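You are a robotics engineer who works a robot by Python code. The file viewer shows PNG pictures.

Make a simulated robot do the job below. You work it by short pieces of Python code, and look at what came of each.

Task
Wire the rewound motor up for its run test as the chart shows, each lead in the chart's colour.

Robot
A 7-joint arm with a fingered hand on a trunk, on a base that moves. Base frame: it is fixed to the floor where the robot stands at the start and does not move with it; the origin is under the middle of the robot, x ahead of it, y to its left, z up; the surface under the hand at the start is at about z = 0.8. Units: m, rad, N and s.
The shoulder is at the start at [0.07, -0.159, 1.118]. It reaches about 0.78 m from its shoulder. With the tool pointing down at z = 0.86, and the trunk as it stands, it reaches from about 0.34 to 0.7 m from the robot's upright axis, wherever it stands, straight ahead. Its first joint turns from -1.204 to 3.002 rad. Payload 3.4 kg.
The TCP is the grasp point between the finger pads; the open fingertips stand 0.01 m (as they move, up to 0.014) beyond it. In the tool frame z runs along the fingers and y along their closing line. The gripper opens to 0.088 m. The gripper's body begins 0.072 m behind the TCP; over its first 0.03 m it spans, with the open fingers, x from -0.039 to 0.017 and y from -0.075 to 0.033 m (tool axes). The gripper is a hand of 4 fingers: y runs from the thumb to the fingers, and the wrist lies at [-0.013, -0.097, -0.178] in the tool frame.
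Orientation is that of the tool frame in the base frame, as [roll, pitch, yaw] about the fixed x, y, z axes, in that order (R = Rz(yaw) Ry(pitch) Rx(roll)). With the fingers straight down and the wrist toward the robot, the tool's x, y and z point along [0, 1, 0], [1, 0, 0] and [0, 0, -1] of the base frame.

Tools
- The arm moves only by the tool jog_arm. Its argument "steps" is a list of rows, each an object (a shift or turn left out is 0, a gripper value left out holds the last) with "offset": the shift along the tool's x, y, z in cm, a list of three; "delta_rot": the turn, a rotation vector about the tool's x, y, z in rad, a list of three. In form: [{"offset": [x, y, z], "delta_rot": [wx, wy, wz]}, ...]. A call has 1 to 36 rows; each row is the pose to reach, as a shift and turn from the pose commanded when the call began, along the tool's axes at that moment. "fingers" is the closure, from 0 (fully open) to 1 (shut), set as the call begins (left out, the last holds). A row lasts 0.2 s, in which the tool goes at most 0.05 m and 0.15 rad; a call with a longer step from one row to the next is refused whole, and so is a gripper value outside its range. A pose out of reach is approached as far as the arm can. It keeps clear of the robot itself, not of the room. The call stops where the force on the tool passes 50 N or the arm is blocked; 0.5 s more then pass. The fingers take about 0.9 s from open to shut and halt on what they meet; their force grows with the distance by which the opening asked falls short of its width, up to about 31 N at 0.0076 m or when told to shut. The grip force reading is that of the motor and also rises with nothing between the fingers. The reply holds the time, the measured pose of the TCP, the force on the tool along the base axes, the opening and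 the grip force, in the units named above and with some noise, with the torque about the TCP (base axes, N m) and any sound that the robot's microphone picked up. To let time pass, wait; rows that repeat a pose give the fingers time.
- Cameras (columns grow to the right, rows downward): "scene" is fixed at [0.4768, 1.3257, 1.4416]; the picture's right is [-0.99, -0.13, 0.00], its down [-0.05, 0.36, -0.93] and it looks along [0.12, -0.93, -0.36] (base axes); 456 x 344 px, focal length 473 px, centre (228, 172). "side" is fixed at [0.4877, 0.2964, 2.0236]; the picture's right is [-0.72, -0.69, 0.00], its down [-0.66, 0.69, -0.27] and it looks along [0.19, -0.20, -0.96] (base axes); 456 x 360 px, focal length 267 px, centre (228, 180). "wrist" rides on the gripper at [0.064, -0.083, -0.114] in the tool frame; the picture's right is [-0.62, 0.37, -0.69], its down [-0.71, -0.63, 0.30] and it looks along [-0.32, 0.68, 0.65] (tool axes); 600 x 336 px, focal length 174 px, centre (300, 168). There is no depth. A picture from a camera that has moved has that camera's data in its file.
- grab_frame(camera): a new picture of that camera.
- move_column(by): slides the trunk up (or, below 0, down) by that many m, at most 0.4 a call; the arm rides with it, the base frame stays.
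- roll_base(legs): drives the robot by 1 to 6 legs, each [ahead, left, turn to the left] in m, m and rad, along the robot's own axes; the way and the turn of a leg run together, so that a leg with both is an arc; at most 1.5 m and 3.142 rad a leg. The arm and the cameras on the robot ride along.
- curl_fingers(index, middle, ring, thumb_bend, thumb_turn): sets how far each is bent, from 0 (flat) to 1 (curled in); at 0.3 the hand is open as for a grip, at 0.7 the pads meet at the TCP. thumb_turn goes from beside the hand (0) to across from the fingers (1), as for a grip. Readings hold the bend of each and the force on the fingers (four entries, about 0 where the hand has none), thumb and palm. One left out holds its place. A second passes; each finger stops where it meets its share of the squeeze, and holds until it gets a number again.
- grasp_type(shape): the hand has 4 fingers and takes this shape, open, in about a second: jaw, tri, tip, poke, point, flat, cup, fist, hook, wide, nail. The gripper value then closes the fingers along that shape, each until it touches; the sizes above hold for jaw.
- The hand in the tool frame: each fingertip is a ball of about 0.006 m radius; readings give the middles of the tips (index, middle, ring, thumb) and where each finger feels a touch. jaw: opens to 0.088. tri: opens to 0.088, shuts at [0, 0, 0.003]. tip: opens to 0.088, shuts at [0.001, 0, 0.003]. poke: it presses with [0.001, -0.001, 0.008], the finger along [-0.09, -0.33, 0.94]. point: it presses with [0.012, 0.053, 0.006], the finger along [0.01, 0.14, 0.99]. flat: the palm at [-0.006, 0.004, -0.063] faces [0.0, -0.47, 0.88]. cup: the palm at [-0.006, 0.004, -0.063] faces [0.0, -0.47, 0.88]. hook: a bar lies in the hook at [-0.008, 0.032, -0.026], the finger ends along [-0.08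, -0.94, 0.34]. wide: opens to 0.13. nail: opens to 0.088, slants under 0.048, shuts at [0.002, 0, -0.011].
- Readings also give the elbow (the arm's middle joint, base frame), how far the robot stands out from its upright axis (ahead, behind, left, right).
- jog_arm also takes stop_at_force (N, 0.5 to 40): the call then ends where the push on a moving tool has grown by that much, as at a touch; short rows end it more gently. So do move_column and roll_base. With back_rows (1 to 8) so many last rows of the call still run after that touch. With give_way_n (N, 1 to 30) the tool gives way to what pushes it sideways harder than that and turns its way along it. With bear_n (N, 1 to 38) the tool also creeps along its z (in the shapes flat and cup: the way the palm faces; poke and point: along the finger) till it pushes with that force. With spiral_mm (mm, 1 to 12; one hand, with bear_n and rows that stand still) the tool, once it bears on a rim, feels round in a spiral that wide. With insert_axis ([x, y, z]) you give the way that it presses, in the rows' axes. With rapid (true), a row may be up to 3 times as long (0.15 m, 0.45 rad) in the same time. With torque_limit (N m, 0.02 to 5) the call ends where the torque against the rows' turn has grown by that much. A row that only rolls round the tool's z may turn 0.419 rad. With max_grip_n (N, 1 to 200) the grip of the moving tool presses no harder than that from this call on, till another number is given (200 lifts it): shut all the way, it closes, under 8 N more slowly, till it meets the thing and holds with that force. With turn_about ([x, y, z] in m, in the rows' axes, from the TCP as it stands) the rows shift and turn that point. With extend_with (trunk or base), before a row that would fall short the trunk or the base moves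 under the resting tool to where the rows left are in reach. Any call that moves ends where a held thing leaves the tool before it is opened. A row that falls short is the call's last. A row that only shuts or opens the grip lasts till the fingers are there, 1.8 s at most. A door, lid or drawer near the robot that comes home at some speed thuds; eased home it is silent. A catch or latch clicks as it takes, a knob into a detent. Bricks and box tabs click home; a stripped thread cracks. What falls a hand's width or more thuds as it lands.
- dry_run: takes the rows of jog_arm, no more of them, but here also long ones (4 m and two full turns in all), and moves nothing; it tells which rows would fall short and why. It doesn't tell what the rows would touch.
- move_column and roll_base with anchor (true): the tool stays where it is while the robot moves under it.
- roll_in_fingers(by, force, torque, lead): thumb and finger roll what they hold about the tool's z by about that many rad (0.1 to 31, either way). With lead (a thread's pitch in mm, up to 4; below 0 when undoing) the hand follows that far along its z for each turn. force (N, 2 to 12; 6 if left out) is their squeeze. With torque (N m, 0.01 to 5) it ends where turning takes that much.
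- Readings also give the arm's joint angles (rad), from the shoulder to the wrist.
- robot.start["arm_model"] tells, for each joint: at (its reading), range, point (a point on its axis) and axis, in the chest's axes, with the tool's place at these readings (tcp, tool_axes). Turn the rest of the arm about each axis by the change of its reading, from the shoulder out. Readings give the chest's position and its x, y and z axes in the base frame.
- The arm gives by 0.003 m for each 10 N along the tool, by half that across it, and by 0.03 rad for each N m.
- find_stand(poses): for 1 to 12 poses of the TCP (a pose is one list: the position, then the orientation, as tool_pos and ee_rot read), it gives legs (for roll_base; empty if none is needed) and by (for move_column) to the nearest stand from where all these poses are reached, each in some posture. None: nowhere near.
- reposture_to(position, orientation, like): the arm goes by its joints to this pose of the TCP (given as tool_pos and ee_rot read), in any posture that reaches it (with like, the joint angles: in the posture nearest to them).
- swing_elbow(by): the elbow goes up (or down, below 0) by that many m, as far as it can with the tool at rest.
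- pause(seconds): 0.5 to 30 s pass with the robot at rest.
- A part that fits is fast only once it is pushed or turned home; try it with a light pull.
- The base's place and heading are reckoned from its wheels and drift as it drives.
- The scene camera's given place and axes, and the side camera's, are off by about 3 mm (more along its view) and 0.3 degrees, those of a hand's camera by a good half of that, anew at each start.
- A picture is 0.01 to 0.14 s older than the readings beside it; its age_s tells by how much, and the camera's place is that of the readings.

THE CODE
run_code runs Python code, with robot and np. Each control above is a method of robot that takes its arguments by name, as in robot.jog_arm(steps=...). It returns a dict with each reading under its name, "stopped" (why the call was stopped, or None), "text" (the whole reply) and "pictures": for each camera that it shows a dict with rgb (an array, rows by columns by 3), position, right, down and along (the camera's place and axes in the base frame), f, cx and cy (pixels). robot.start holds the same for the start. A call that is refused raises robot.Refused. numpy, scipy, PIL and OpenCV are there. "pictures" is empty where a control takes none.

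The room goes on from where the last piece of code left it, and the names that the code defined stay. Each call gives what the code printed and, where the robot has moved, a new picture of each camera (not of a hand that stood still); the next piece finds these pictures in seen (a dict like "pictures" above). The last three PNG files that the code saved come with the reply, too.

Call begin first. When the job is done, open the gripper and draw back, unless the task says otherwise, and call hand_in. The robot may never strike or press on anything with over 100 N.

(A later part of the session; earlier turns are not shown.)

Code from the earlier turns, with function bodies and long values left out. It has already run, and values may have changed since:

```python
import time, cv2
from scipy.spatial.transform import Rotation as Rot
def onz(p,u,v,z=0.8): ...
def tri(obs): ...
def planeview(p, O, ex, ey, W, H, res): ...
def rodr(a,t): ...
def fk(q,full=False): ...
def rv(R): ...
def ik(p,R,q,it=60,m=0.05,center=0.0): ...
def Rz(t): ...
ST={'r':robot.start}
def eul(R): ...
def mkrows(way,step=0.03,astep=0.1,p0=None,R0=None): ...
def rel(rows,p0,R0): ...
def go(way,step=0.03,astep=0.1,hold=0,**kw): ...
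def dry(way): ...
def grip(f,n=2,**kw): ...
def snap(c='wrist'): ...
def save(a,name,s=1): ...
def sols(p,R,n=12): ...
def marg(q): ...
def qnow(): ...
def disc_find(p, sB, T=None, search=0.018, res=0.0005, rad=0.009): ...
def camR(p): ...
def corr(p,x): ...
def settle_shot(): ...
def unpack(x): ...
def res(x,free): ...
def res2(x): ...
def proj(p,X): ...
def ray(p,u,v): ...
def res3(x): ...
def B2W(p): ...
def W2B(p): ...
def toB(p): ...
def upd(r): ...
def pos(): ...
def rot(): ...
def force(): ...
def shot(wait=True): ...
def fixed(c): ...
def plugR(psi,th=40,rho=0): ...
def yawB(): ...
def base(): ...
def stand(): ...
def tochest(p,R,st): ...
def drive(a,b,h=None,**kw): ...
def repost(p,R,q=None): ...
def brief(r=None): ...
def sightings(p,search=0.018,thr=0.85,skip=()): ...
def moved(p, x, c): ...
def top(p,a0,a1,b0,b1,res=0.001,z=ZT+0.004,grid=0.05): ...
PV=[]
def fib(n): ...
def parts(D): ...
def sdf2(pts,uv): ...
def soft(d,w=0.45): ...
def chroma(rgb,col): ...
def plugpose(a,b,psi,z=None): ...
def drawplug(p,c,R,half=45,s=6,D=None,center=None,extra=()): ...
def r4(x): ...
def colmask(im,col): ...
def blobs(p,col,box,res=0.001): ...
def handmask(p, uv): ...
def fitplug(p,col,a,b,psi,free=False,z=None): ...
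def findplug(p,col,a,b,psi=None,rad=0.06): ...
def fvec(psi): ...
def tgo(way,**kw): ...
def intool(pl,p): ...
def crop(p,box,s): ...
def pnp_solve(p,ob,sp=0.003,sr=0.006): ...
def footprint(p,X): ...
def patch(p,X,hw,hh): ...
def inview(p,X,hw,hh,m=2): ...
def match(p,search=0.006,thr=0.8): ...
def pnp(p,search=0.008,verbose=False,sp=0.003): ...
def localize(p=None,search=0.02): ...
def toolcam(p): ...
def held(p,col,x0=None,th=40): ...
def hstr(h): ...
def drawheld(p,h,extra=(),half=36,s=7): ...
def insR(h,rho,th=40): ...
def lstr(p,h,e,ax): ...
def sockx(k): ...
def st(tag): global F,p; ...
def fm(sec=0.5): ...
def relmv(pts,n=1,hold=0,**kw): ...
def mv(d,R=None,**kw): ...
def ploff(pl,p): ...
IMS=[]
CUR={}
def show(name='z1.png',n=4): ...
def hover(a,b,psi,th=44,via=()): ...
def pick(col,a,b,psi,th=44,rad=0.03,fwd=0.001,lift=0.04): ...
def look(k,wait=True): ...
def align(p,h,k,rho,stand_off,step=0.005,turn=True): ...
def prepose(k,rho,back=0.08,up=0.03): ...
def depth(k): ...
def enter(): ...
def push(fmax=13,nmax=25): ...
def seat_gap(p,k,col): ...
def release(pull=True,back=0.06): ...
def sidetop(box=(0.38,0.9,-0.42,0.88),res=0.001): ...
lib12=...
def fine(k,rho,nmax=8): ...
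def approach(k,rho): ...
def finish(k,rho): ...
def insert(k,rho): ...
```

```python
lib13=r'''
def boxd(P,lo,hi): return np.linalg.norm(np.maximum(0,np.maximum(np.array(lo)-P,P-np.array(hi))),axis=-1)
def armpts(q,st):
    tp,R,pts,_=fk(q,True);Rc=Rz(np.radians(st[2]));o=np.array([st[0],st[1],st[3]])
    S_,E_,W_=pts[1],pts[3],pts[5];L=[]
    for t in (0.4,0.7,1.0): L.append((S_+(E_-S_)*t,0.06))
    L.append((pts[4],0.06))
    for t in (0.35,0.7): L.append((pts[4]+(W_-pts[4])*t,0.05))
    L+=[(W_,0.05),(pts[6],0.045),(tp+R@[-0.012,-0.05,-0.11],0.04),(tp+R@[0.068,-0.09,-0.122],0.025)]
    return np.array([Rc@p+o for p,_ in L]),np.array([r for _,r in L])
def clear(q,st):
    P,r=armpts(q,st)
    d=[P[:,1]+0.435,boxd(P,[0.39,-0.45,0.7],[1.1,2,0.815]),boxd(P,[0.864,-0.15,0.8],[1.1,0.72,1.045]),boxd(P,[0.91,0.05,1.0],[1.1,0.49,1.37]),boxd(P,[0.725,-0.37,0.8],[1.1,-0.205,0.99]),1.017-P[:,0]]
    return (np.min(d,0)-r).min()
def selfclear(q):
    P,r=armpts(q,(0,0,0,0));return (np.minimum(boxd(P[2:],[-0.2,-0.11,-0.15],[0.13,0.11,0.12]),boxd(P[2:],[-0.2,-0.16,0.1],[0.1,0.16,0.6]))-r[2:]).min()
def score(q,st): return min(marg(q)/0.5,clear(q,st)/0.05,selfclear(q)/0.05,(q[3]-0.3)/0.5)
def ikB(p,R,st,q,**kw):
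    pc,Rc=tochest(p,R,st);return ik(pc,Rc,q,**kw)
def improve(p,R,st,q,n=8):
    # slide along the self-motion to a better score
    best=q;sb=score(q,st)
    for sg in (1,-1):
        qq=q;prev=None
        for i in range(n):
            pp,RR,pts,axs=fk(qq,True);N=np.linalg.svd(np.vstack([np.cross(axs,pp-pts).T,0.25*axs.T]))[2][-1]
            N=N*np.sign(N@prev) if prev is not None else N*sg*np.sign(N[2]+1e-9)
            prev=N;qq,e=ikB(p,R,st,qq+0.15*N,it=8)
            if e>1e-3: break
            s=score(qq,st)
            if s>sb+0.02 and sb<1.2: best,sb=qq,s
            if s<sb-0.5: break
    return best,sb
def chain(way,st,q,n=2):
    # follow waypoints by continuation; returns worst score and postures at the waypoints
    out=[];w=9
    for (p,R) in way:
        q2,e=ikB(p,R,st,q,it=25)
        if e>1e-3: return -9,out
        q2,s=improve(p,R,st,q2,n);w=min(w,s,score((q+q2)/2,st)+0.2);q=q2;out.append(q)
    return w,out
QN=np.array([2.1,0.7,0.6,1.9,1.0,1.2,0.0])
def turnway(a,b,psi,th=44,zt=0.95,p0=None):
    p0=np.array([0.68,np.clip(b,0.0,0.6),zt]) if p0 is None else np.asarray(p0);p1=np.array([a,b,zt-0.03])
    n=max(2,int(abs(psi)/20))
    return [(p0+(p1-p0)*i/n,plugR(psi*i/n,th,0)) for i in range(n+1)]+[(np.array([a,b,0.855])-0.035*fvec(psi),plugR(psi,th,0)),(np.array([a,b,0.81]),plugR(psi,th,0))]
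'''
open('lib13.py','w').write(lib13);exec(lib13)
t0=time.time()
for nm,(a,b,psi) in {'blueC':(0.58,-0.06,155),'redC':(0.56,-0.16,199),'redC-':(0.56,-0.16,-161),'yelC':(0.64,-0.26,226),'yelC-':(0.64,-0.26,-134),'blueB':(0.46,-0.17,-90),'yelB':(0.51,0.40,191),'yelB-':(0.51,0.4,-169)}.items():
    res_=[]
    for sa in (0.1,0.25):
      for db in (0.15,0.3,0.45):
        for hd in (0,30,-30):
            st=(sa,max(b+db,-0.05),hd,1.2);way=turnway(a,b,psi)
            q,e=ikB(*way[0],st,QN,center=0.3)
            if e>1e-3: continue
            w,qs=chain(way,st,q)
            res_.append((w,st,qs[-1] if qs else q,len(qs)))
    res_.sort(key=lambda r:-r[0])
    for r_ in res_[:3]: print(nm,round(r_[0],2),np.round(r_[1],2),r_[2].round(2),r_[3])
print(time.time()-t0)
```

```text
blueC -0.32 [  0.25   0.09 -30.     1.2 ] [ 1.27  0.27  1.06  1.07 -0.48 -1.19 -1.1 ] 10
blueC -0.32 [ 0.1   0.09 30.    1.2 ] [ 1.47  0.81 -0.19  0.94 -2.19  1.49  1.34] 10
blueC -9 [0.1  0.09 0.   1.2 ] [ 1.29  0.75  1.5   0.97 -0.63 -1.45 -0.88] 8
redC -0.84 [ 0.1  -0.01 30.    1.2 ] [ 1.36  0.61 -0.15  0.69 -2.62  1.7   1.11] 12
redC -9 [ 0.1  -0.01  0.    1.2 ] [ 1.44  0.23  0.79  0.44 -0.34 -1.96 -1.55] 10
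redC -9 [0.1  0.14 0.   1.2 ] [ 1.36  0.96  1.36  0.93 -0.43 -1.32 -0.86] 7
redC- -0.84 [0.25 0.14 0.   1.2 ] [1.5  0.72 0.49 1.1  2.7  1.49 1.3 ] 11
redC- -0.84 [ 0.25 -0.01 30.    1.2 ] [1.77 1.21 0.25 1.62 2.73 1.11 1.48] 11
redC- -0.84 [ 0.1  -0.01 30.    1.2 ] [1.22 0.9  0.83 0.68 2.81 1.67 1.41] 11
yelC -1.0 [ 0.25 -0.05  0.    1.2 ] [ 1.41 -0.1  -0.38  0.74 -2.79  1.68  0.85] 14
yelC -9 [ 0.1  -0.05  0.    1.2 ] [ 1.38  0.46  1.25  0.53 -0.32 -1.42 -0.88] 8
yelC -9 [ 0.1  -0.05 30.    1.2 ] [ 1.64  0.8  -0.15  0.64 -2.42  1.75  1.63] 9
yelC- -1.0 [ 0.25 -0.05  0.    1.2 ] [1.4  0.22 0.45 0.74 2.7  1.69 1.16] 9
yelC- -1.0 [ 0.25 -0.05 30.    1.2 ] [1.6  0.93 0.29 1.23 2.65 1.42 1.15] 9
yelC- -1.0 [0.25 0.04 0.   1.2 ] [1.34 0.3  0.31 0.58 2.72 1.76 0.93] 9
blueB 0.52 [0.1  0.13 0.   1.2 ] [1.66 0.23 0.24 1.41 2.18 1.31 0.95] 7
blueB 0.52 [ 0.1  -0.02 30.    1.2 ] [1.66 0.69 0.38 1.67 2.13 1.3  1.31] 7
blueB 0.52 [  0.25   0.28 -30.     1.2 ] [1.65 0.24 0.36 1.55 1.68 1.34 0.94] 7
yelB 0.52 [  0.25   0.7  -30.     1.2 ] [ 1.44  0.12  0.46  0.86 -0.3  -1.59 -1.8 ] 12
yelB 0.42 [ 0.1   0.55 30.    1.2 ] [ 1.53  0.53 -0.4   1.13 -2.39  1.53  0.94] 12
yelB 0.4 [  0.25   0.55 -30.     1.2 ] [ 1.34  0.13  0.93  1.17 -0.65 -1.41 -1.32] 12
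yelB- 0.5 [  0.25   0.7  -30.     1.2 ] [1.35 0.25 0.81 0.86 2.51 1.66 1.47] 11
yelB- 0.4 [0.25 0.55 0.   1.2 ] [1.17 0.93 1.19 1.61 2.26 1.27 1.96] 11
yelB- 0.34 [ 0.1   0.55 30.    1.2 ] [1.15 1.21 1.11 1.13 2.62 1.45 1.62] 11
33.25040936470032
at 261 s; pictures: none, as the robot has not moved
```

```python
st=stand();print(st)
def arc(p0,h0,p1,h1,th,n=None):
    n=n or max(2,int(abs(h1-h0)/20));p0=np.array(p0);p1=np.array(p1)
    return [(p0+(p1-p0)*i/n,plugR(h0+(h1-h0)*i/n,th,0)) for i in range(n+1)]
for st in [stand(),(0.12,0.25,0,1.117),(0.12,0.15,0,1.2),(0.2,0.25,0,1.2)]:
  for nm,(a,b,hh_) in {'blueC':(0.58,-0.06,-25),'redC':(0.56,-0.16,19),'yelC':(0.64,-0.26,46)}.items():
    for th in (5,20):
      out=[]
      for h1 in (-90,130):
        way=[([a,b,0.9],plugR(hh_,th,0)),([a,b,0.81],plugR(hh_,th,0))]+arc([a,b,0.88],hh_,[0.62,0.05,0.88],h1,th)+[([0.62,0.05,0.81],plugR(h1,th,0))]
        q,e=ikB(*way[0],st,QN,center=0.3);w,qs=chain(way,st,q);out.append((h1,round(w,2),qs[-1].round(1).tolist() if qs else None))
      print(np.round(st,2),nm,th,out)
```

```text
(np.float64(0.19765851315923277), np.float64(0.24809025025045298), np.float64(-0.4009166286743365), np.float64(1.118))
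[ 0.2   0.25 -0.4   1.12] blueC 5 [(-90, np.float64(0.84), [1.9, 0.5, 0.6, 1.4, 2.3, 1.5, 0.5]), (130, np.float64(0.18), [2.3, 0.9, 0.1, 2.0, 0.2, -0.1, -1.6])]
[ 0.2   0.25 -0.4   1.12] blueC 20 [(-90, np.float64(0.51), [1.9, 0.3, 0.5, 1.4, 2.3, 1.5, 0.7]), (130, -9, [2.5, 0.6, 0.1, 2.4, 1.1, 1.1, 0.1])]
[ 0.2   0.25 -0.4   1.12] redC 5 [(-90, np.float64(0.48), [1.8, 0.5, 0.7, 1.4, 2.3, 1.5, 0.5]), (130, np.float64(0.31), [2.3, 1.0, 0.1, 2.0, -0.7, -0.1, -0.7])]
[ 0.2   0.25 -0.4   1.12] redC 20 [(-90, np.float64(0.31), [1.8, 0.4, 0.6, 1.4, 2.3, 1.5, 0.7]), (130, np.float64(0.31), [2.2, 0.4, -0.2, 1.8, -1.9, 0.8, 1.0])]
[ 0.2   0.25 -0.4   1.12] yelC 5 [(-90, np.float64(0.17), [2.0, -0.3, -0.3, 1.4, 0.3, -1.3, 2.9]), (130, np.float64(0.27), [2.3, 0.9, 0.1, 2.0, -0.2, -0.1, -1.2])]
[ 0.2   0.25 -0.4   1.12] yelC 20 [(-90, np.float64(0.35), [1.9, 0.3, 0.5, 1.4, 2.3, 1.5, 0.7]), (130, np.float64(0.35), [2.2, 0.4, -0.3, 1.8, 1.3, -0.8, -2.2])]
[0.12 0.25 0.   1.12] blueC 5 [(-90, np.float64(0.56), [1.7, 0.3, 0.6, 0.9, 2.5, 1.6, 0.3]), (130, np.float64(0.77), [2.2, 0.7, 0.2, 1.7, 0.6, -0.3, -1.8])]
[0.12 0.25 0.   1.12] blueC 20 [(-90, np.float64(0.58), [1.7, 0.1, 0.5, 0.8, 2.5, 1.7, 0.4]), (130, np.float64(0.61), [2.0, 0.8, 0.4, 1.5, 0.1, -0.6, -1.3])]
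[0.12 0.25 0.   1.12] redC 5 [(-90, np.float64(0.58), [1.7, 0.3, 0.6, 0.9, 2.5, 1.6, 0.3]), (130, np.float64(0.77), [2.0, 1.0, 0.5, 1.7, -0.8, -0.3, -0.6])]
[0.12 0.25 0.   1.12] redC 20 [(-90, np.float64(0.56), [1.7, 0.1, 0.4, 0.8, 2.5, 1.7, 0.4]), (130, np.float64(0.55), [1.7, 1.0, 0.8, 1.5, -0.5, -0.6, -0.8])]
[0.12 0.25 0.   1.12] yelC 5 [(-90, np.float64(0.57), [1.7, 0.3, 0.6, 0.9, 2.5, 1.6, 0.3]), (130, -9, [2.5, 1.3, 0.3, 1.7, 1.5, 0.5, -2.7])]
[0.12 0.25 0.   1.12] yelC 20 [(-90, np.float64(0.57), [1.7, 0.1, 0.4, 0.8, 2.5, 1.7, 0.4]), (130, -9, [2.1, 1.5, 0.7, 1.5, 1.6, 0.6, -2.6])]
[0.12 0.15 0.   1.2 ] blueC 5 [(-90, np.float64(-0.17), [1.3, -0.1, 0.6, 0.2, 2.5, 1.8, 0.3]), (130, np.float64(0.93), [1.7, 0.6, 0.5, 1.6, -0.2, 0.0, -1.0])]
[0.12 0.15 0.   1.2 ] blueC 20 [(-90, -9, [1.5, -0.1, 0.5, 0.6, 2.5, 1.8, 0.5]), (130, np.float64(0.79), [1.4, 0.8, 1.0, 1.4, -0.6, -0.3, -0.7])]
[0.12 0.15 0.   1.2 ] redC 5 [(-90, np.float64(-0.17), [1.3, -0.1, 0.7, 0.2, 2.4, 1.8, 0.3]), (130, np.float64(0.81), [1.7, 0.6, 0.5, 1.6, -0.0, 0.0, -1.2])]
[0.12 0.15 0.   1.2 ] redC 20 [(-90, -9, [1.5, -0.1, 0.5, 0.6, 2.6, 1.8, 0.5]), (130, np.float64(0.66), [1.6, 0.7, 0.7, 1.4, -0.1, -0.3, -1.1])]
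[0.12 0.15 0.   1.2 ] yelC 5 [(-90, np.float64(-0.17), [1.3, -0.1, 0.7, 0.2, 2.4, 1.8, 0.3]), (130, np.float64(1.27), [1.7, 0.6, 0.6, 1.6, 0.2, 0.0, -1.4])]
[0.12 0.15 0.   1.2 ] yelC 20 [(-90, -9, [1.5, -0.1, 0.5, 0.6, 2.6, 1.8, 0.5]), (130, np.float64(1.09), [1.6, 0.6, 0.6, 1.4, 0.2, -0.3, -1.3])]
[0.2  0.25 0.   1.2 ] blueC 5 [(-90, np.float64(0.99), [1.6, 0.5, 0.7, 1.3, 2.2, 1.4, 0.5]), (130, np.float64(0.41), [1.9, 1.0, 0.4, 1.9, -0.7, 0.0, -0.9])]
[0.2  0.25 0.   1.2 ] blueC 20 [(-90, np.float64(0.69), [1.6, 0.3, 0.6, 1.2, 2.2, 1.4, 0.7]), (130, np.float64(0.33), [1.5, 1.2, 0.8, 1.7, -0.5, -0.4, -1.0])]
[0.2  0.25 0.   1.2 ] redC 5 [(-90, np.float64(0.65), [1.6, 0.5, 0.7, 1.3, 2.2, 1.4, 0.5]), (130, np.float64(0.54), [1.9, 1.0, 0.4, 1.9, -1.2, 0.0, -0.4])]
[0.2  0.25 0.   1.2 ] redC 20 [(-90, np.float64(0.53), [1.6, 0.3, 0.5, 1.2, 2.3, 1.4, 0.7]), (130, np.float64(0.53), [1.9, 0.5, -0.1, 1.7, -1.9, 0.7, 0.9])]
[0.2  0.25 0.   1.2 ] yelC 5 [(-90, np.float64(1.04), [1.6, 0.5, 0.7, 1.3, 2.2, 1.4, 0.5]), (130, np.float64(0.9), [1.9, 1.0, 0.4, 1.9, -0.9, 0.0, -0.7])]
[0.2  0.25 0.   1.2 ] yelC 20 [(-90, np.float64(0.55), [1.6, 0.3, 0.6, 1.2, 2.2, 1.4, 0.7]), (130, np.float64(0.35), [1.7, 1.1, 0.6, 1.7, -0.1, -0.4, -1.3])]
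at 261 s; pictures: none, as the robot has not moved
```

```python
lib14=r'''
def armstate():
    q=qnow();st=stand();return 'clear %.3f self %.3f marg %.2f'%(clear(q,st),selfclear(q),marg(q))
def turnto(p1,h1,th1,h0=None,th0=None,rho0=0,step=0.025,**kw):
    # go to a pose turning about the upright the way the headings say (h0 -> h1), in pieces, watching the arm's clearance
    R=rot();p0=pos()
    if h0 is None:
        y=R[:,1];h0=np.degrees(np.arctan2(y[0],-y[1]));h0=ST.get('h',0)+(h0-ST.get('h',0)+180)%360-180
    n=max(1,int(np.ceil(abs(h1-h0)/40)));Ra=Rz(np.radians(-h0))@R;w=rv(Ra.T@plugR(0,th1,0))
    way=[(p0+(np.array(p1)-p0)*i/n,Rz(np.radians(h0+(h1-h0)*i/n))@Ra@Rot.from_rotvec(w*i/n).as_matrix()) for i in range(1,n+1)]
    t=dry(way)
    if not t.startswith('every'): raise RuntimeError(t[:700])
    for w_ in way:
        r=go([w_],step=step,**kw)
        if r['stopped']: brief();raise RuntimeError('stopped')
        if clear(qnow(),stand())<0.004: brief();raise RuntimeError(armstate())
    ST['h']=h1
def down_on(pl,hpsi,th,fwd):
    col=pl['col'];sg=1 if np.cos(np.radians(hpsi-pl['psi']))>0 else -1
    if abs(ST['r']['opening']-0.023)>0.004: grip(0.7,2)
    Rg=plugR(hpsi,th,0);pg=pl['c']+fwd*fvec(pl['psi'])-Rg@[0,-0.0005,0.003]
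    tgo([(pg+[0,0,0.025],Rg)],step=0.015)
    r=go([(pg+[0,0,0.007],Rg)],step=0.004,stop_at_force=2.5)
    def off():
        p=shot();q=fitplug(p,col,*pl['c'][:2],pl['psi']);d,dy=ploff(q,p);return p,q,d,(dy+90)%180-90
    for i in range(3):
        p,pl,d,dy=off()
        if abs(d[1])<0.0013 and abs(d[0]-fwd)<0.002 and abs(dy)<3: break
        if abs(dy)>12 or np.abs(d[:2]).max()>0.009: IMS.append(drawplug(p,pl['c'],pl['R'],30,6));show();raise RuntimeError('fit jumped')
        mv(pl['R']@[fwd-d[0],-d[1],0],Rz(np.radians(-dy))@rot(),step=0.004,stop_at_force=2.5)
    r=relmv([[0,0,-0.012]],10,stop_at_force=1.5)
    p,pl,d,dy=off()
    print('down: off mm',(d*1000).round(1),'dyaw',round(dy,1),'F',force().round(1),armstate());IMS.append(drawplug(p,pl['c'],pl['R'],30,6))
    if d[2]>0.0042 or abs(d[1])>0.004: show();raise RuntimeError('not low enough or off centre')
def find_checked(col,a,b,psi,rad):
    p=shot();pl=findplug(p,col,a,b,psi,rad)
    print('plug',col,pl['c'][:2],round(pl['psi'],1),'rms',round(pl['rms'],2))
    if pl['rms']>0.2 or abs(pl['psi']-psi)>40: IMS.append(drawplug(p,pl['c'],pl['R'],60,3));show();raise RuntimeError('doubtful plug fit')
    return pl
def pick(col,a,b,psi,th=44,rad=0.022,fwd=0.001,lift=0.05):
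    pl=find_checked(col,a,b,psi,rad);down_on(pl,pl['psi'],th,fwd);ST['h']=pl['psi']
    r=grip(1.0,3);r=relmv([[0,0,0.01],[0,0,lift]],3)
    p=shot();h=held(p,col,th=th);print('open',r['opening'],'ff',ST['r']['finger forces'][0],hstr(h),r['stopped']);IMS.append(drawheld(p,h,half=30,s=6))
    CUR.update(h=h,col=col,th=th)
    if ST['r']['finger forces'][0]<5 or ST['r']['opening']<0.002: show();raise RuntimeError('not held')
def hover(a,b,psi,th=44,back=0.035,z=0.93):
    if np.hypot(*(pos()-[a,b,0])[:2])>0.08 or abs(psi-ST.get('h',0))>35:
        if pos()[2]<z-0.03: mv([0,0,z-0.02-pos()[2]],step=0.02)
        turnto(np.array([a,b,z])-back*fvec(psi),psi,th)
    turnto(np.array([a,b,0.855])-back*fvec(psi),psi,th,step=0.02)
def relay(col,a,b,psi,hpsi,to,h1,th=10,rad=0.022):
    # hpsi: heading of the hand at the grip (psi or psi-180), h1: heading of the hand when it lays the plug down at 'to'
    hover(a,b,hpsi,th,back=0.03)
    pl=find_checked(col,a,b,psi,rad);hp=hpsi+pl['psi']-psi;down_on(pl,hp,th,0.0);ST['h']=hp
    r=grip(1.0,3);r=relmv([[0,0,0.01],[0,0,0.06]],3)
    if r['finger forces'][0]<5 or r['opening']<0.002: show();raise RuntimeError('not held')
    turnto([to[0],to[1],0.87],h1,th,step=0.02);turnto([to[0],to[1],0.822],h1,th,step=0.015)
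    r=relmv([[0,0,-0.018]],12,stop_at_force=1.5);print('laid z',pos()[2].round(4),'stop' if r['stopped'] else 'NO TOUCH')
    grip(0.7,3);relmv([[0,0,0.01],[0,0,0.07]],3)
    return to[0],to[1],(psi-hpsi+h1+180)%360-180
'''
open('lib14.py','w').write(lib14);exec(lib14)
ST['h']=0
mv([-0.08,0,0.05]);upd(robot.move_column(by=0.08));localize();brief()
print('shaft',tri([(PV[0],400,82),(PV[2],494,147)]) if 0 else '')
nx=relay('b',0.586,-0.038,155,-25,(0.66,0.22),-105);print(nx);brief();show()
```

```text
localize good 14 of 14 shift mm [ 1.4 -0.9  0.9] yaw 0.13
t 264.2 P [ 0.7085 -0.0711  1.011 ] F [-0.1  0.2  0.4] open 0.0272 gf 0.0 q [ 2.51  1.05  0.32  2.1   0.93  1.12 -0.07] stop None
shaft 
plug b [ 0.5906 -0.0382] 157.9 rms 0.07
down: off mm [-1.7  1.   0.6] dyaw 0.5 F [-0.2 -0.2 -0.1] clear 0.064 self 0.203 marg 0.65
Traceback (most recent call last):
  File "code39", line 67, in <module>
    nx=relay('b',0.586,-0.038,155,-25,(0.66,0.22),-105);print(nx);brief();show()
RuntimeError: not held
at 281 s; pictures: scene, wrist, side, z1.png
```

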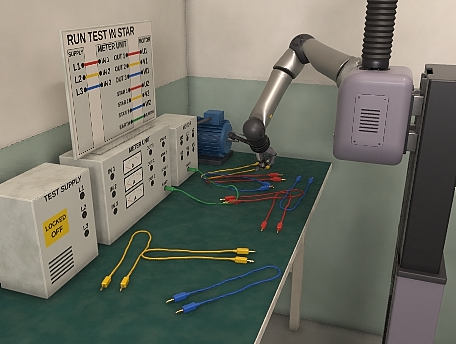

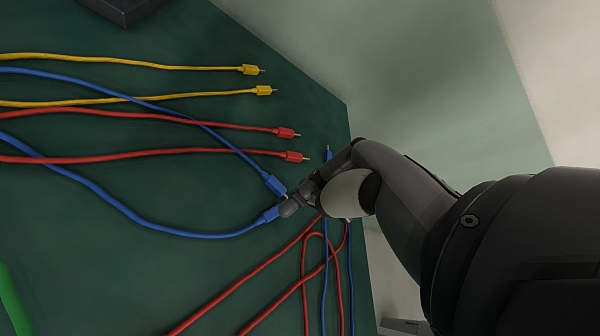

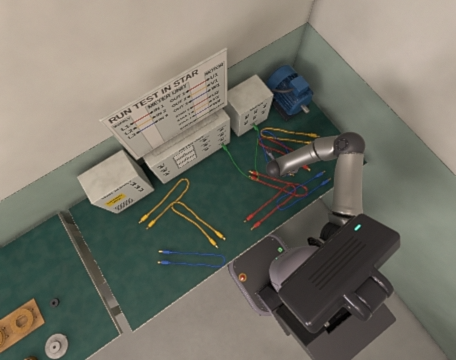

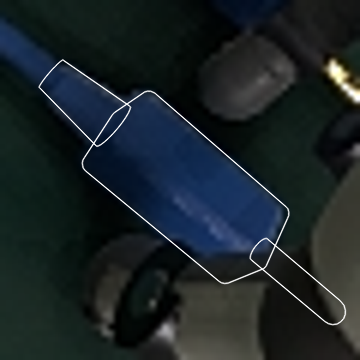

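```python
print(ST['r']['text'])
grip(0.7,2);turnto([0.53,-0.03,0.87],0,10)
p=shot();print(blobs(p,'b',(0.5,0.7,-0.15,0.05)));save(top(p,0.48,0.72,-0.2,0.05,0.0004),'z1.png')
```

```text
t: 280.8
tool_pos: [0.5743, -0.1598, 0.8692]
ee_rot: [-3.139, -0.17, -0.591]
contact_force: [-0.6, -0.4, -0.6]
moment: [0.0, -0.02, 0.0]
opening: 0.0
gripper_force: 30.8
shape: tip
bend: [0.79, 0.95, 1.0, 0.93, 1.0]
finger forces: [0.0, 0.0, 0.0, 0.1, 0.1, 0.0]
fingertips: [[0.0058, -0.0195, -0.0074], [-0.0081, 0.0027, -0.0437], [-0.0216, -0.0041, -0.0546], [-0.0021, 0.0166, -0.0087]]
joint angles: [2.016, 0.709, 0.426, 2.004, 1.379, 1.325, 0.082]
elbow: [0.4565, -0.1828, 1.2731]
joints allow a turn about the tool's z of: [3.491, -5.585]
trunk travel left (down, up): [-0.823, 0.017]
robot x, y, heading: [0.245, 0.1993, -0.201]
stands out: [0.491, 0.255, 0.265, 0.41]
chest position: [0.2468, 0.1977, 1.201]
chest axes: [[0.9803, -0.1974, -0.0006], [0.1974, 0.9803, 0.0013], [0.0004, -0.0014, 1.0]]
[(np.float64(0.5793062200956934), np.float64(-0.08432216905901144), np.float64(147.44923805293354)), (np.float64(0.5764388609715244), np.float64(-0.04747068676716911), np.float64(-132.37631652841807))]
at 284 s; pictures: scene, wrist, side, z1.png
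```

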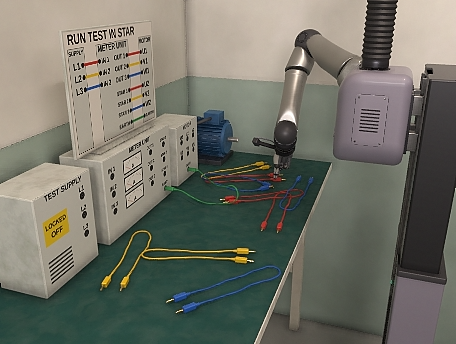

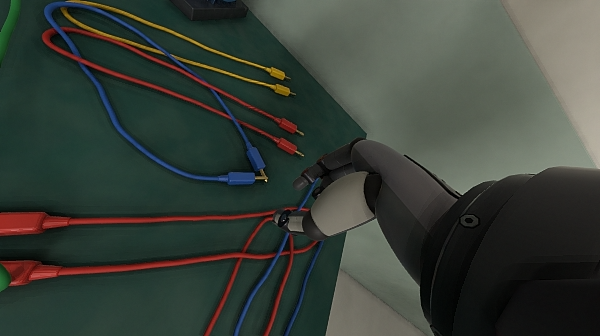

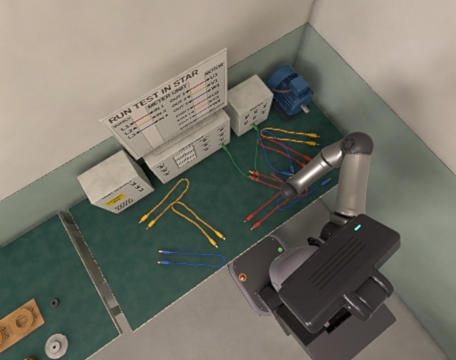

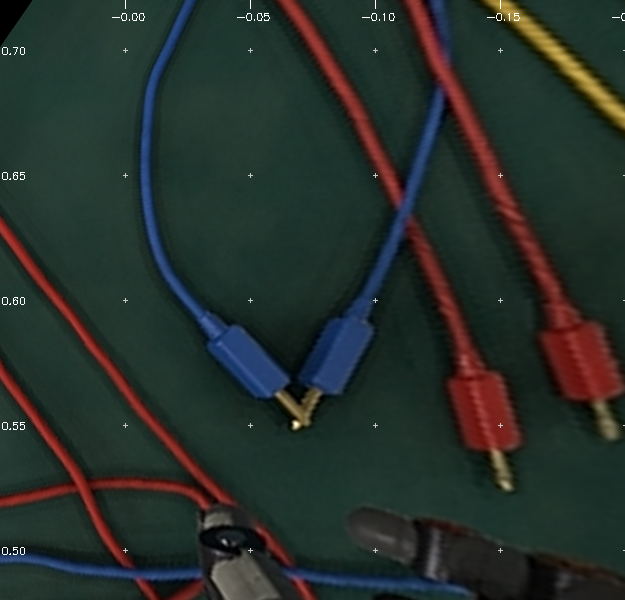

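```python
lib15=r'''
def setshape(s):
    if ST['r']['shape']!=s:
        if pos()[2]<0.86: mv([0,0,0.87-pos()[2]],step=0.02)
        upd(robot.grasp_type(shape=s));grip(0.7,3)
def gstr():
    r=ST['r'];ft=np.array(r['fingertips'])*1000;return 'open %.4f ff %s idx %s thumb %s'%(r['opening'],[r['finger forces'][i] for i in (0,1,4)],ft[0].round(1),ft[3].round(1))
def relay(col,a,b,psi,hpsi,to,h1,th=0,rad=0.022):
    setshape('tri');hover(a,b,hpsi,th,back=0.025)
    pl=find_checked(col,a,b,psi,rad);hp=hpsi+pl['psi']-psi;down_on(pl,hp,th,0.0);ST['h']=hp
    r=grip(1.0,4,max_grip_n=7);print(gstr());r=relmv([[0,0,0.01],[0,0,0.06]],3)
    if r['finger forces'][4]<3 or r['opening']<0.002: show();raise RuntimeError('not held')
    turnto([to[0],to[1],0.87],h1,th,step=0.02);turnto([to[0],to[1],0.824],h1,th,step=0.015)
    r=relmv([[0,0,-0.02]],13,stop_at_force=1.5);print('laid z',pos()[2].round(4),'stop' if r['stopped'] else 'NO TOUCH',gstr())
    grip(0.7,3);relmv([[0,0,0.01],[0,0,0.07]],3)
    return to[0],to[1],(psi-hpsi+h1+180)%360-180
def pick(col,a,b,psi,th=44,rad=0.022,fwd=0.001,lift=0.05):
    pl=find_checked(col,a,b,psi,rad);down_on(pl,pl['psi'],th,fwd);ST['h']=pl['psi']
    grip(1.0,4,max_grip_n=7);g1=gstr();grip(1.0,2,max_grip_n=11);r=relmv([[0,0,0.01],[0,0,lift]],3)
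    p=shot();print(g1,'->',gstr())
    if ST['r']['finger forces'][0]<4 or ST['r']['opening']<0.002: show();raise RuntimeError('not held')
    h=held(p,col,th=th);print(hstr(h),r['stopped']);IMS.append(drawheld(p,h,half=30,s=6));CUR.update(h=h,col=col,th=th)
def getplug(col,a,b,psi,th=44):
    setshape('tip');hover(a,b,psi,th);pick(col,a,b,psi,th)
def finish(k,rho):
    for t in range(3):
        fine(k,rho);d,F=enter()
        if d[0]>0.004 and F[0]>-4.5: break
        relmv([[-0.007,0,0]],4)
    else: show();raise RuntimeError('pin missed the hole')
    grip(1.0,2,max_grip_n=200)
    if not push(): show();raise RuntimeError('not home')
    release()
'''
open('lib15.py','w').write(lib15);exec(lib15)
nx=relay('b',0.5764,-0.0475,227,47,(0.66,0.22),-100);print(nx);brief();show()
```

```text
plug b [ 0.5771 -0.0486] 225.5 rms 0.11
down: off mm [1.9 5.1 1.4] dyaw 6.7 F [ 0.2 -0.2 -0.3] clear 0.066 self 0.171 marg 0.37
Traceback (most recent call last):
  File "code41", line 37, in <module>
    nx=relay('b',0.5764,-0.0475,227,47,(0.66,0.22),-100);print(nx);brief();show()
RuntimeError: not low enough or off centre
at 298 s; pictures: scene, wrist, side, z1.png
```

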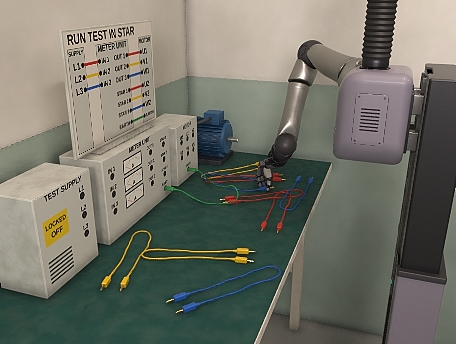

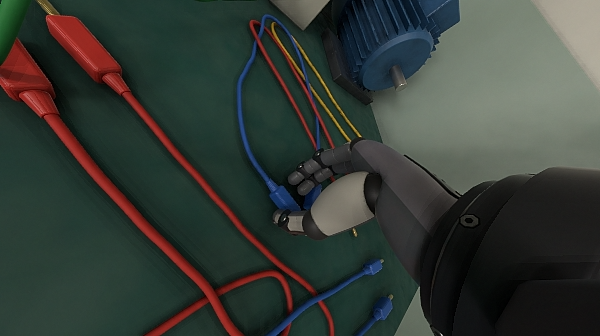

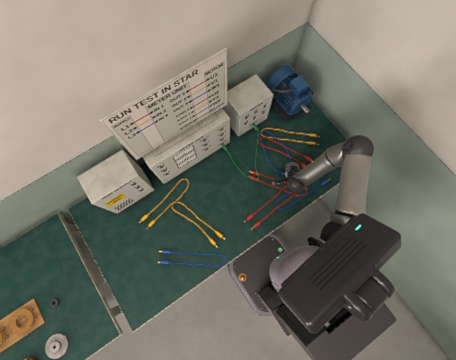

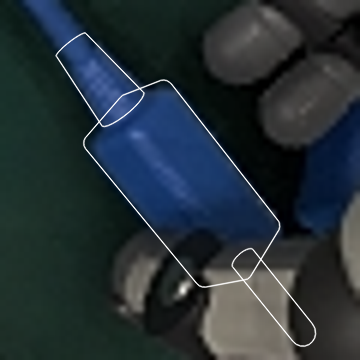

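```python
p=shot();pl=fitplug(p,'b',0.5771,-0.0486,225.5);d,dy=ploff(pl,p);dy=(dy+90)%180-90;print(pl['c'],pl['psi'],d,dy,pos(),ST['r'].get('touch'))
mv(pl['R']@[-d[0],-d[1],0.003],Rz(np.radians(-dy))@rot(),step=0.003)
p=shot();pl=fitplug(p,'b',*pl['c'][:2],pl['psi']);print(pl['c'],pl['psi'],ploff(pl,p),pos());IMS.append(drawplug(p,pl['c'],pl['R'],30,6))
r=relmv([[0,0,-0.006]],6,stop_at_force=1.5)
p=shot();pl=fitplug(p,'b',*pl['c'][:2],pl['psi']);print(pl['c'],pl['psi'],ploff(pl,p),pos());IMS.append(drawplug(p,pl['c'],pl['R'],30,6));show()
```

```text
[ 0.5764 -0.0451  0.8058] 218.83919167839625 [0.0016 0.0051 0.0014] 6.656601315658861 [ 0.5788 -0.0504  0.8102] None
[ 0.5749 -0.0449  0.8058] 218.82088277606806 (array([-0.0002, -0.0019,  0.0041]), np.float64(-179.75327988727534)) [ 0.5743 -0.0437  0.8129]
[ 0.5746 -0.0445  0.8058] 218.82037656410844 (array([-0.0006, -0.0013,  0.001 ]), np.float64(-179.76698866733932)) [ 0.5746 -0.0436  0.8098]
at 302 s; pictures: scene, wrist, side, z1.png
```

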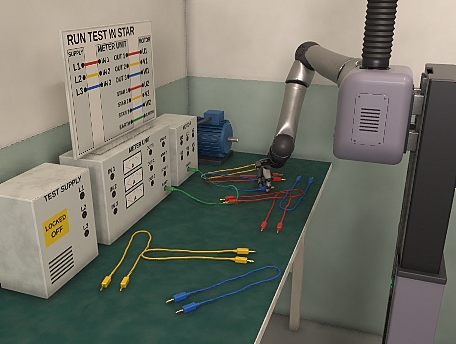

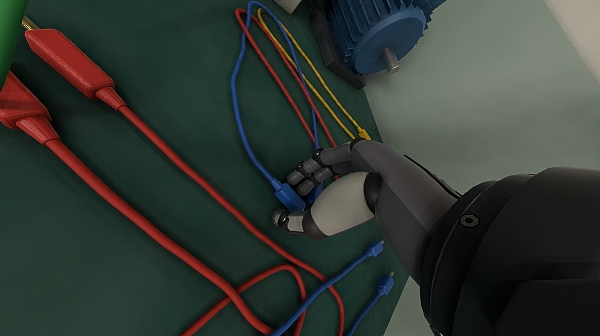

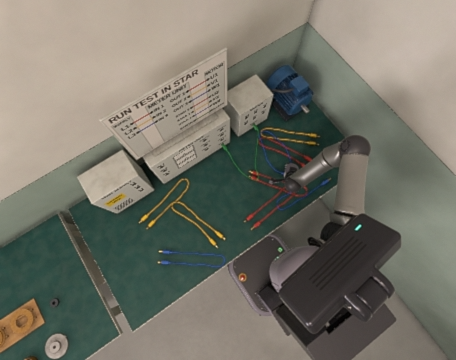

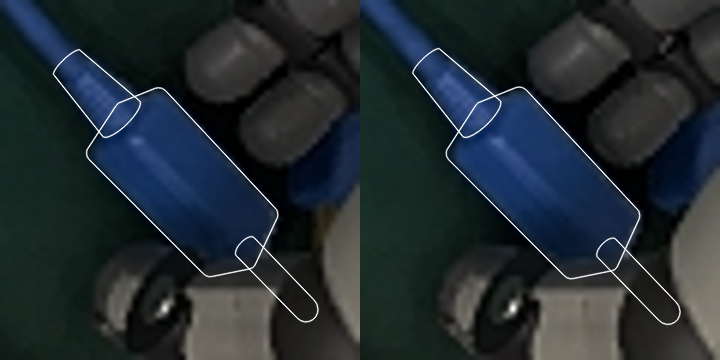

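```python
lib16=r'''
def carry_lay(to,h1,th=0):
    r=grip(1.0,4,max_grip_n=7);print(gstr());r=relmv([[0,0,0.01],[0,0,0.06]],3)
    if r['finger forces'][4]<3 or r['opening']<0.002: show();raise RuntimeError('not held')
    turnto([to[0],to[1],0.87],h1,th,step=0.02);turnto([to[0],to[1],0.824],h1,th,step=0.015)
    r=relmv([[0,0,-0.02]],13,stop_at_force=1.5);print('laid z',pos()[2].round(4),'stop' if r['stopped'] else 'NO TOUCH',gstr())
    grip(0.7,3);relmv([[0,0,0.01],[0,0,0.07]],3)
def down_on(pl,hpsi,th,fwd):
    col=pl['col'];sg=1 if np.cos(np.radians(hpsi-pl['psi']))>0 else -1
    if abs(ST['r']['opening']-0.024)>0.005: grip(0.7,2)
    Rg=plugR(hpsi,th,0);pg=pl['c']+fwd*fvec(pl['psi'])-Rg@[0,-0.0005,0.003]
    tgo([(pg+[0,0,0.025],Rg)],step=0.015);shot()
    r=go([(pg+[0,0,0.013],Rg)],step=0.004,stop_at_force=2.5);shot()
    r=go([(pg+[0,0,0.005],Rg)],step=0.002,stop_at_force=2.5)
    def off():
        p=shot();q=fitplug(p,col,*pl['c'][:2],pl['psi']);d,dy=ploff(q,p);return p,q,d,(dy+90)%180-90
    for rep in range(3):
        for i in range(3):
            p,pl,d,dy=off()
            if abs(d[1])<0.0013 and abs(d[0]-fwd)<0.0015 and abs(dy)<3: break
            if abs(dy)>12 or np.abs(d[:2]).max()>0.009: IMS.append(drawplug(p,pl['c'],pl['R'],30,6));show();raise RuntimeError('fit jumped')
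            mv(pl['R']@[0.85*(fwd-d[0]),-0.85*d[1],0],Rz(np.radians(-dy))@rot(),step=0.003,stop_at_force=2.5)
        r=relmv([[0,0,-0.009]],9,stop_at_force=1.5)
        p,pl,d,dy=off()
        print('down: off mm',(d*1000).round(1),'dyaw',round(dy,1),'F',force().round(1),armstate())
        if abs(d[1])<0.0025 and abs(d[0]-fwd)<0.003 and abs(dy)<5: break
        relmv([[0,0,0.003]],2)
    IMS.append(drawplug(p,pl['c'],pl['R'],30,6))
    if d[2]>0.0042 or abs(d[1])>0.0025: show();raise RuntimeError('not low enough or off centre')
    return pl
def relay(col,a,b,psi,hpsi,to,h1,th=0,rad=0.022):
    setshape('tri');hover(a,b,hpsi,th,back=0.025)
    pl=find_checked(col,a,b,psi,rad);hp=hpsi+pl['psi']-psi;down_on(pl,hp,th,0.0);ST['h']=hp
    carry_lay(to,h1,th)
    return to[0],to[1],(psi-hpsi+h1+180)%360-180
'''
open('lib16.py','w').write(lib16);exec(lib16)
ST['h']=39;carry_lay((0.66,0.22),-100);brief()
setshape('tip');hover(0.66,0.22,80);p=shot();print(blobs(p,'b',(0.55,0.78,0.1,0.35)))
```

```text
open 0.0071 ff [6.1, 2.9, 6.9] idx [6.9 8.1 3.6] thumb [  0.5 -12.    2.2]
laid z 0.8103 stop open 0.0075 ff [3.5, 3.7, 7.3] idx [7.9 8.4 3.8] thumb [ -0.4 -12.2   2.3]
t 321.1 P [0.6599 0.2196 0.8776] F [ 1.  -0.  -0.5] open 0.0271 gf 0.1 q [1.56 0.2  1.   1.03 2.38 1.51 0.79] stop None
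[(np.float64(0.6667544554455451), np.float64(0.22172277227722717), np.float64(96.65811364109895))]
at 337 s; pictures: scene, wrist, side
```

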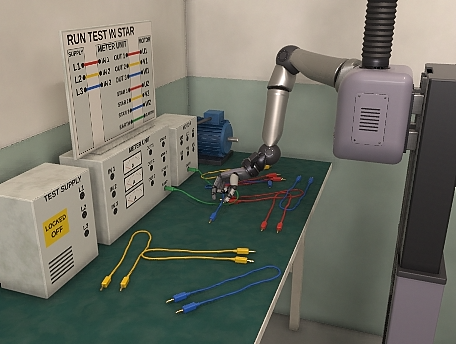

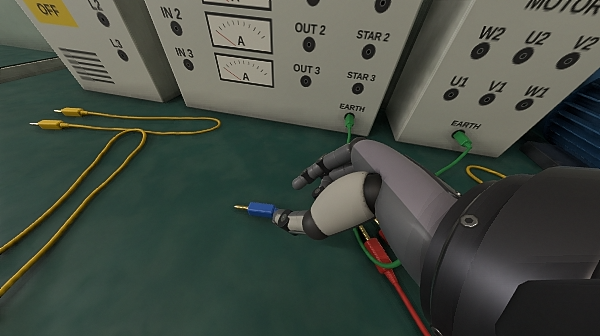

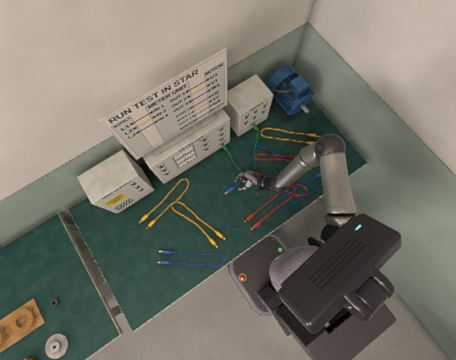

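```python
lib17=r'''
def carry_insert(k,rho=15):
    p1,R1=prepose(k,rho)
    turnto([0.70,0.5*(pos()[1]+p1[1]),max(0.90,p1[2])],0,CUR['th'],step=0.02)
    tgo([prepose(k,rho)],step=0.02);print(armstate())
    insert(k,rho);ST['h']=0
'''
open('lib17.py','w').write(lib17);exec(lib17)
getplug('b',0.667,0.222,97);carry_insert('OUT3');brief();show()
```

```text
plug b [0.6647 0.2209] 94.7 rms 0.1
down: off mm [1.  0.7 3. ] dyaw 3.1 F [-0.2 -0.   0.3] clear 0.028 self 0.197 marg 0.73
open 0.0001 ff [8.4, 0.0, 9.0] idx [3.4 7.6 5.1] thumb [  0.4 -12.9   3.5] -> open 0.0001 ff [12.1, 0.0, 12.3] idx [0.  7.2 5. ] thumb [ -0.7 -10.5   2.8]
Traceback (most recent call last):
  File "code44", line 10, in <module>
    getplug('b',0.667,0.222,97);carry_insert('OUT3');brief();show()
    ~~~~~~~^^^^^^^^^^^^^^^^^^^^
RuntimeError: not held
at 353 s; pictures: scene, wrist, side, z1.png
```

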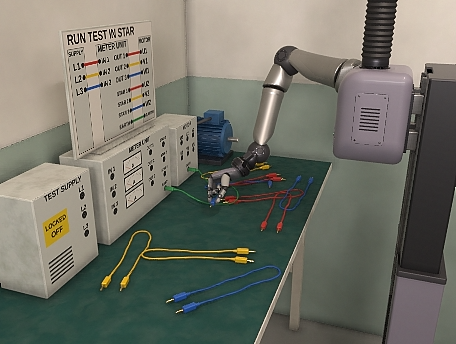

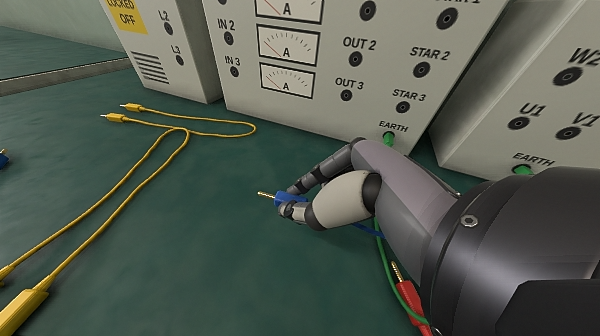

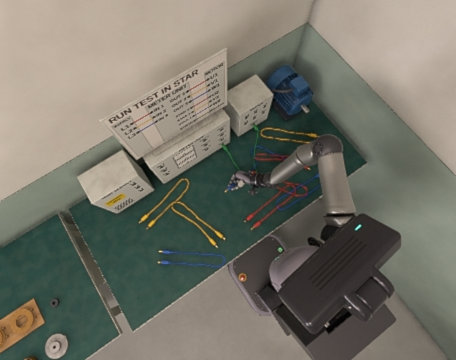

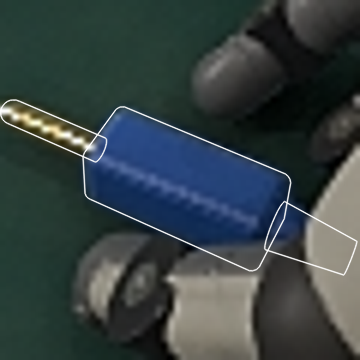

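```python
lib18=r'''
def isheld():
    r=ST['r'];ft=np.array(r['fingertips']);return r['finger forces'][4]>3 and 0.014<ft[0,1]-ft[3,1]<0.026
def takeheld(col,th=44):
    p=shot()
    if not isheld(): print(gstr());show();raise RuntimeError('not held')
    h=held(p,col,th=th);print(hstr(h),gstr());IMS.append(drawheld(p,h,half=30,s=6));CUR.update(h=h,col=col,th=th)
def pick(col,a,b,psi,th=44,rad=0.022,fwd=0.001,lift=0.05):
    pl=find_checked(col,a,b,psi,rad);down_on(pl,pl['psi'],th,fwd);ST['h']=pl['psi']
    grip(1.0,4,max_grip_n=7);grip(1.0,2,max_grip_n=11);r=relmv([[0,0,0.01],[0,0,lift]],3);takeheld(col,th)
def carry_lay(to,h1,th=0):
    r=grip(1.0,4,max_grip_n=7);r=relmv([[0,0,0.01],[0,0,0.06]],3)
    if not isheld(): print(gstr());show();raise RuntimeError('not held')
    turnto([to[0],to[1],0.87],h1,th,step=0.02);turnto([to[0],to[1],0.824],h1,th,step=0.015)
    r=relmv([[0,0,-0.02]],13,stop_at_force=1.5);print('laid z',pos()[2].round(4),'stop' if r['stopped'] else 'NO TOUCH',isheld())
    grip(0.7,3);relmv([[0,0,0.01],[0,0,0.07]],3)
'''
open('lib18.py','w').write(lib18);exec(lib18)
print(ST['r']['bend'],ST['r']['fingertips'],ST['r'].get('touch'))
takeheld('b');carry_insert('OUT3');brief();show()
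```

```text
[0.64, 1.0, 1.0, 0.69, 1.0] [[0.0, 0.0072, 0.005], [-0.0081, -0.0017, -0.0492], [-0.0209, -0.0029, -0.0549], [-0.0007, -0.0105, 0.0028]] [[0.0001, 0.0051, 0.0041], None, None, [-0.0005, -0.0072, 0.0036]]
held mm [-0.9  0.6 -1.4] yaw/pitch/roll [ 5.7  1.3 -4.1] rms 0.09 open 0.0001 ff [12.0, 0.0, 12.1] idx [1.6 6.3 3.9] thumb [ -0.7 -10.5   2.8]
clear 0.123 self 0.175 marg 0.50
localize good 22 of 24 shift mm [-0.6  0.2  1.2] yaw -0.07
fine -6.3,0.9,0.2/1,2 -6.4,1.1,0.8/1,3 -4.2,0.6,-1.7/1,1 -3.1,-0.2,0.8/1,3 -3.2,-0.2,0.9/1,3 | held mm [-0.8  0.7 -1.1] yaw/pitch/roll [7.6 3.1 5.5] rms 0.10 pnp 9 cam a 0.791
enter [ 1.8 -0.1  1.1] [-1.7 -0.6 -0.9] stop
fine -4.3,-0.6,2.3/0,4 -3.9,-0.9,-1.0/0,2 -3.6,0.4,-0.4/0,2 -3.6,0.5,0.0/1,2 | held mm [-1.3  0.7 -1.2] yaw/pitch/roll [7.5 3.4 6. ] rms 0.10 pnp 11 cam a 0.791
enter [1.6 0.2 0. ] [-1.9 -0.2 -0.1] stop
fine -4.9,0.0,0.3/-1,3 -5.0,0.0,0.2/-1,3 | held mm [-1.2  0.6 -0.9] yaw/pitch/roll [6.5 2.1 6.5] rms 0.10 pnp 10 cam a 0.79
enter [ 2.  -0.7  0. ] [-2.2 -0.8 -0.3] stop
Traceback (most recent call last):
  File "code45", line 21, in <module>
    takeheld('b');carry_insert('OUT3');brief();show()
                  ~~~~~~~~~~~~^^^^^^^^
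RuntimeError: pin missed the hole
at 394 s; pictures: scene, wrist, side, z1.png
```

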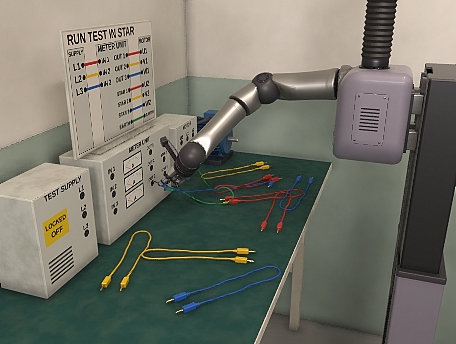

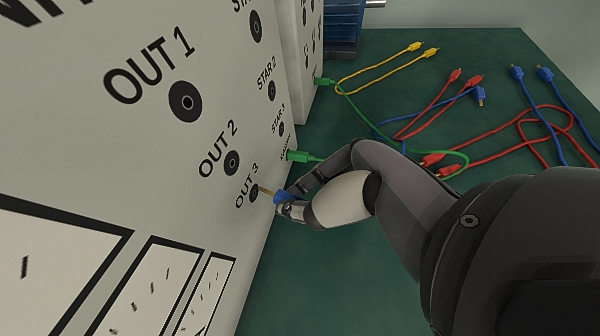

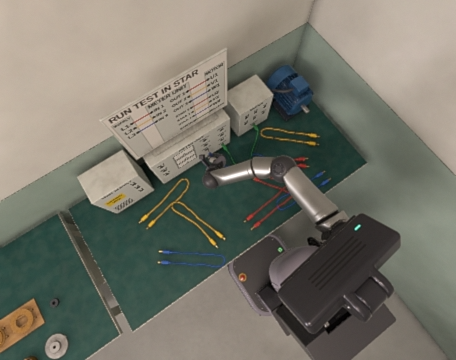

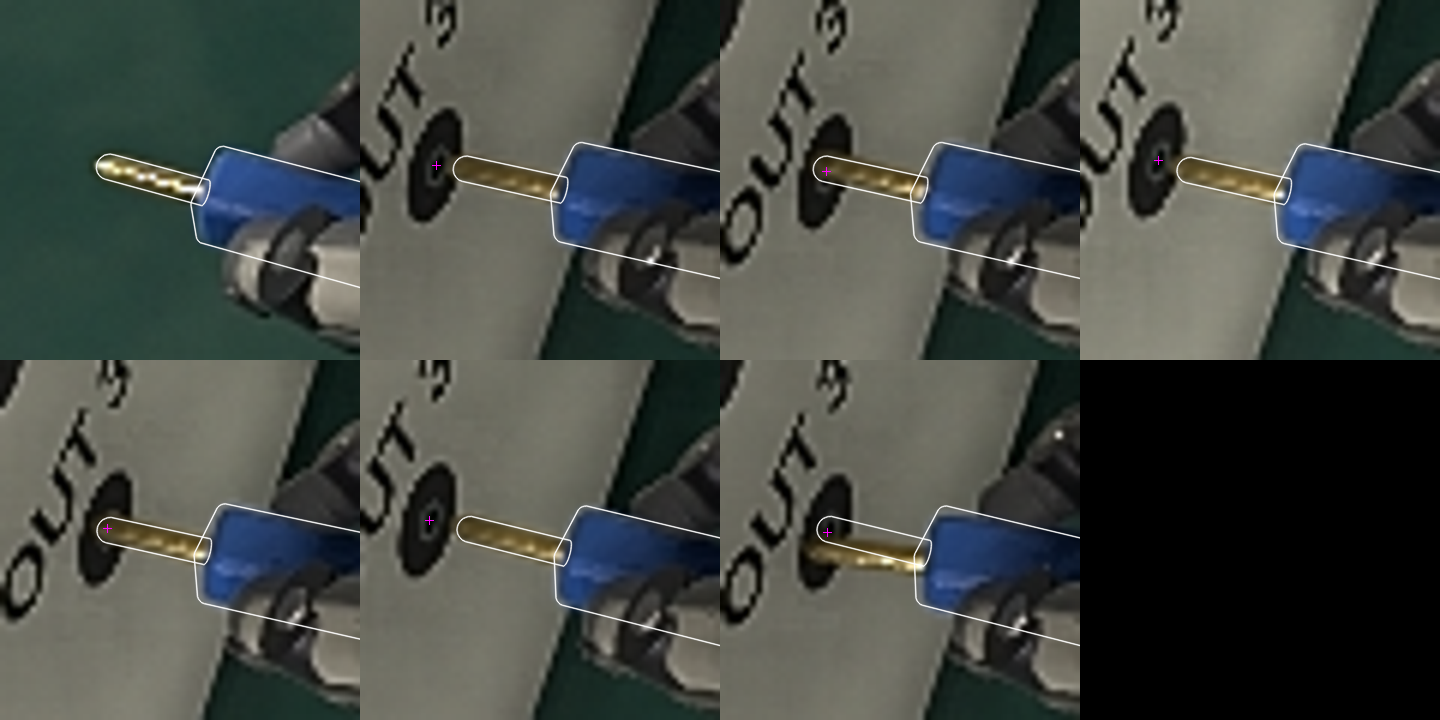

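```python
print(gstr(),pos())
CUR['h']=held(shot(),'b',None,44)
for i in range(2):
    p,h,e,ax=look('OUT3');print(lstr(p,h,e,ax),gstr())
o,d=ray(p,*proj(p,p['tp']+p['tR']@h['tip']));print('ray',d)
save(np.hstack([drawheld(p,h,sockx('OUT3'),36,10),crop(p,(235,160,307,232),10)]),'z1.png');save(crop(fixed('scene'),(135,150,205,205),10),'z2.png')
```

```text
open 0.0005 ff [11.9, 0.0, 11.8] idx [1.9 6.4 3.7] thumb [  2.1 -12.7   2.8] [0.827  0.2086 0.8879]
tip-sock mm [-3.8  0.5 -0.8] axis deg [-0.7  2.1] pnp n 9 dx [-0.6  0.2  0.6] | held mm [-1.6  0.7 -1.4] yaw/pitch/roll [6.2 3.4 6.3] rms 0.10 open 0.0001 ff [12.5, 0.0, 12.4] idx [1.9 6.4 3.7] thumb [ -1.6 -11.3   3.8]
tip-sock mm [-3.8  0.5 -0.9] axis deg [-0.7  1.9] pnp n 9 dx [-0.5  0.2  0.7] | held mm [-1.6  0.7 -1.4] yaw/pitch/roll [6.1 3.6 6.2] rms 0.10 open 0.0001 ff [12.4, 0.1, 12.5] idx [1.9 6.4 3.7] thumb [ -1.6 -11.3   3.8]
ray [ 0.4038 -0.3078 -0.8615]
at 398 s; pictures: scene, wrist, side, z1.png, z2.png
```

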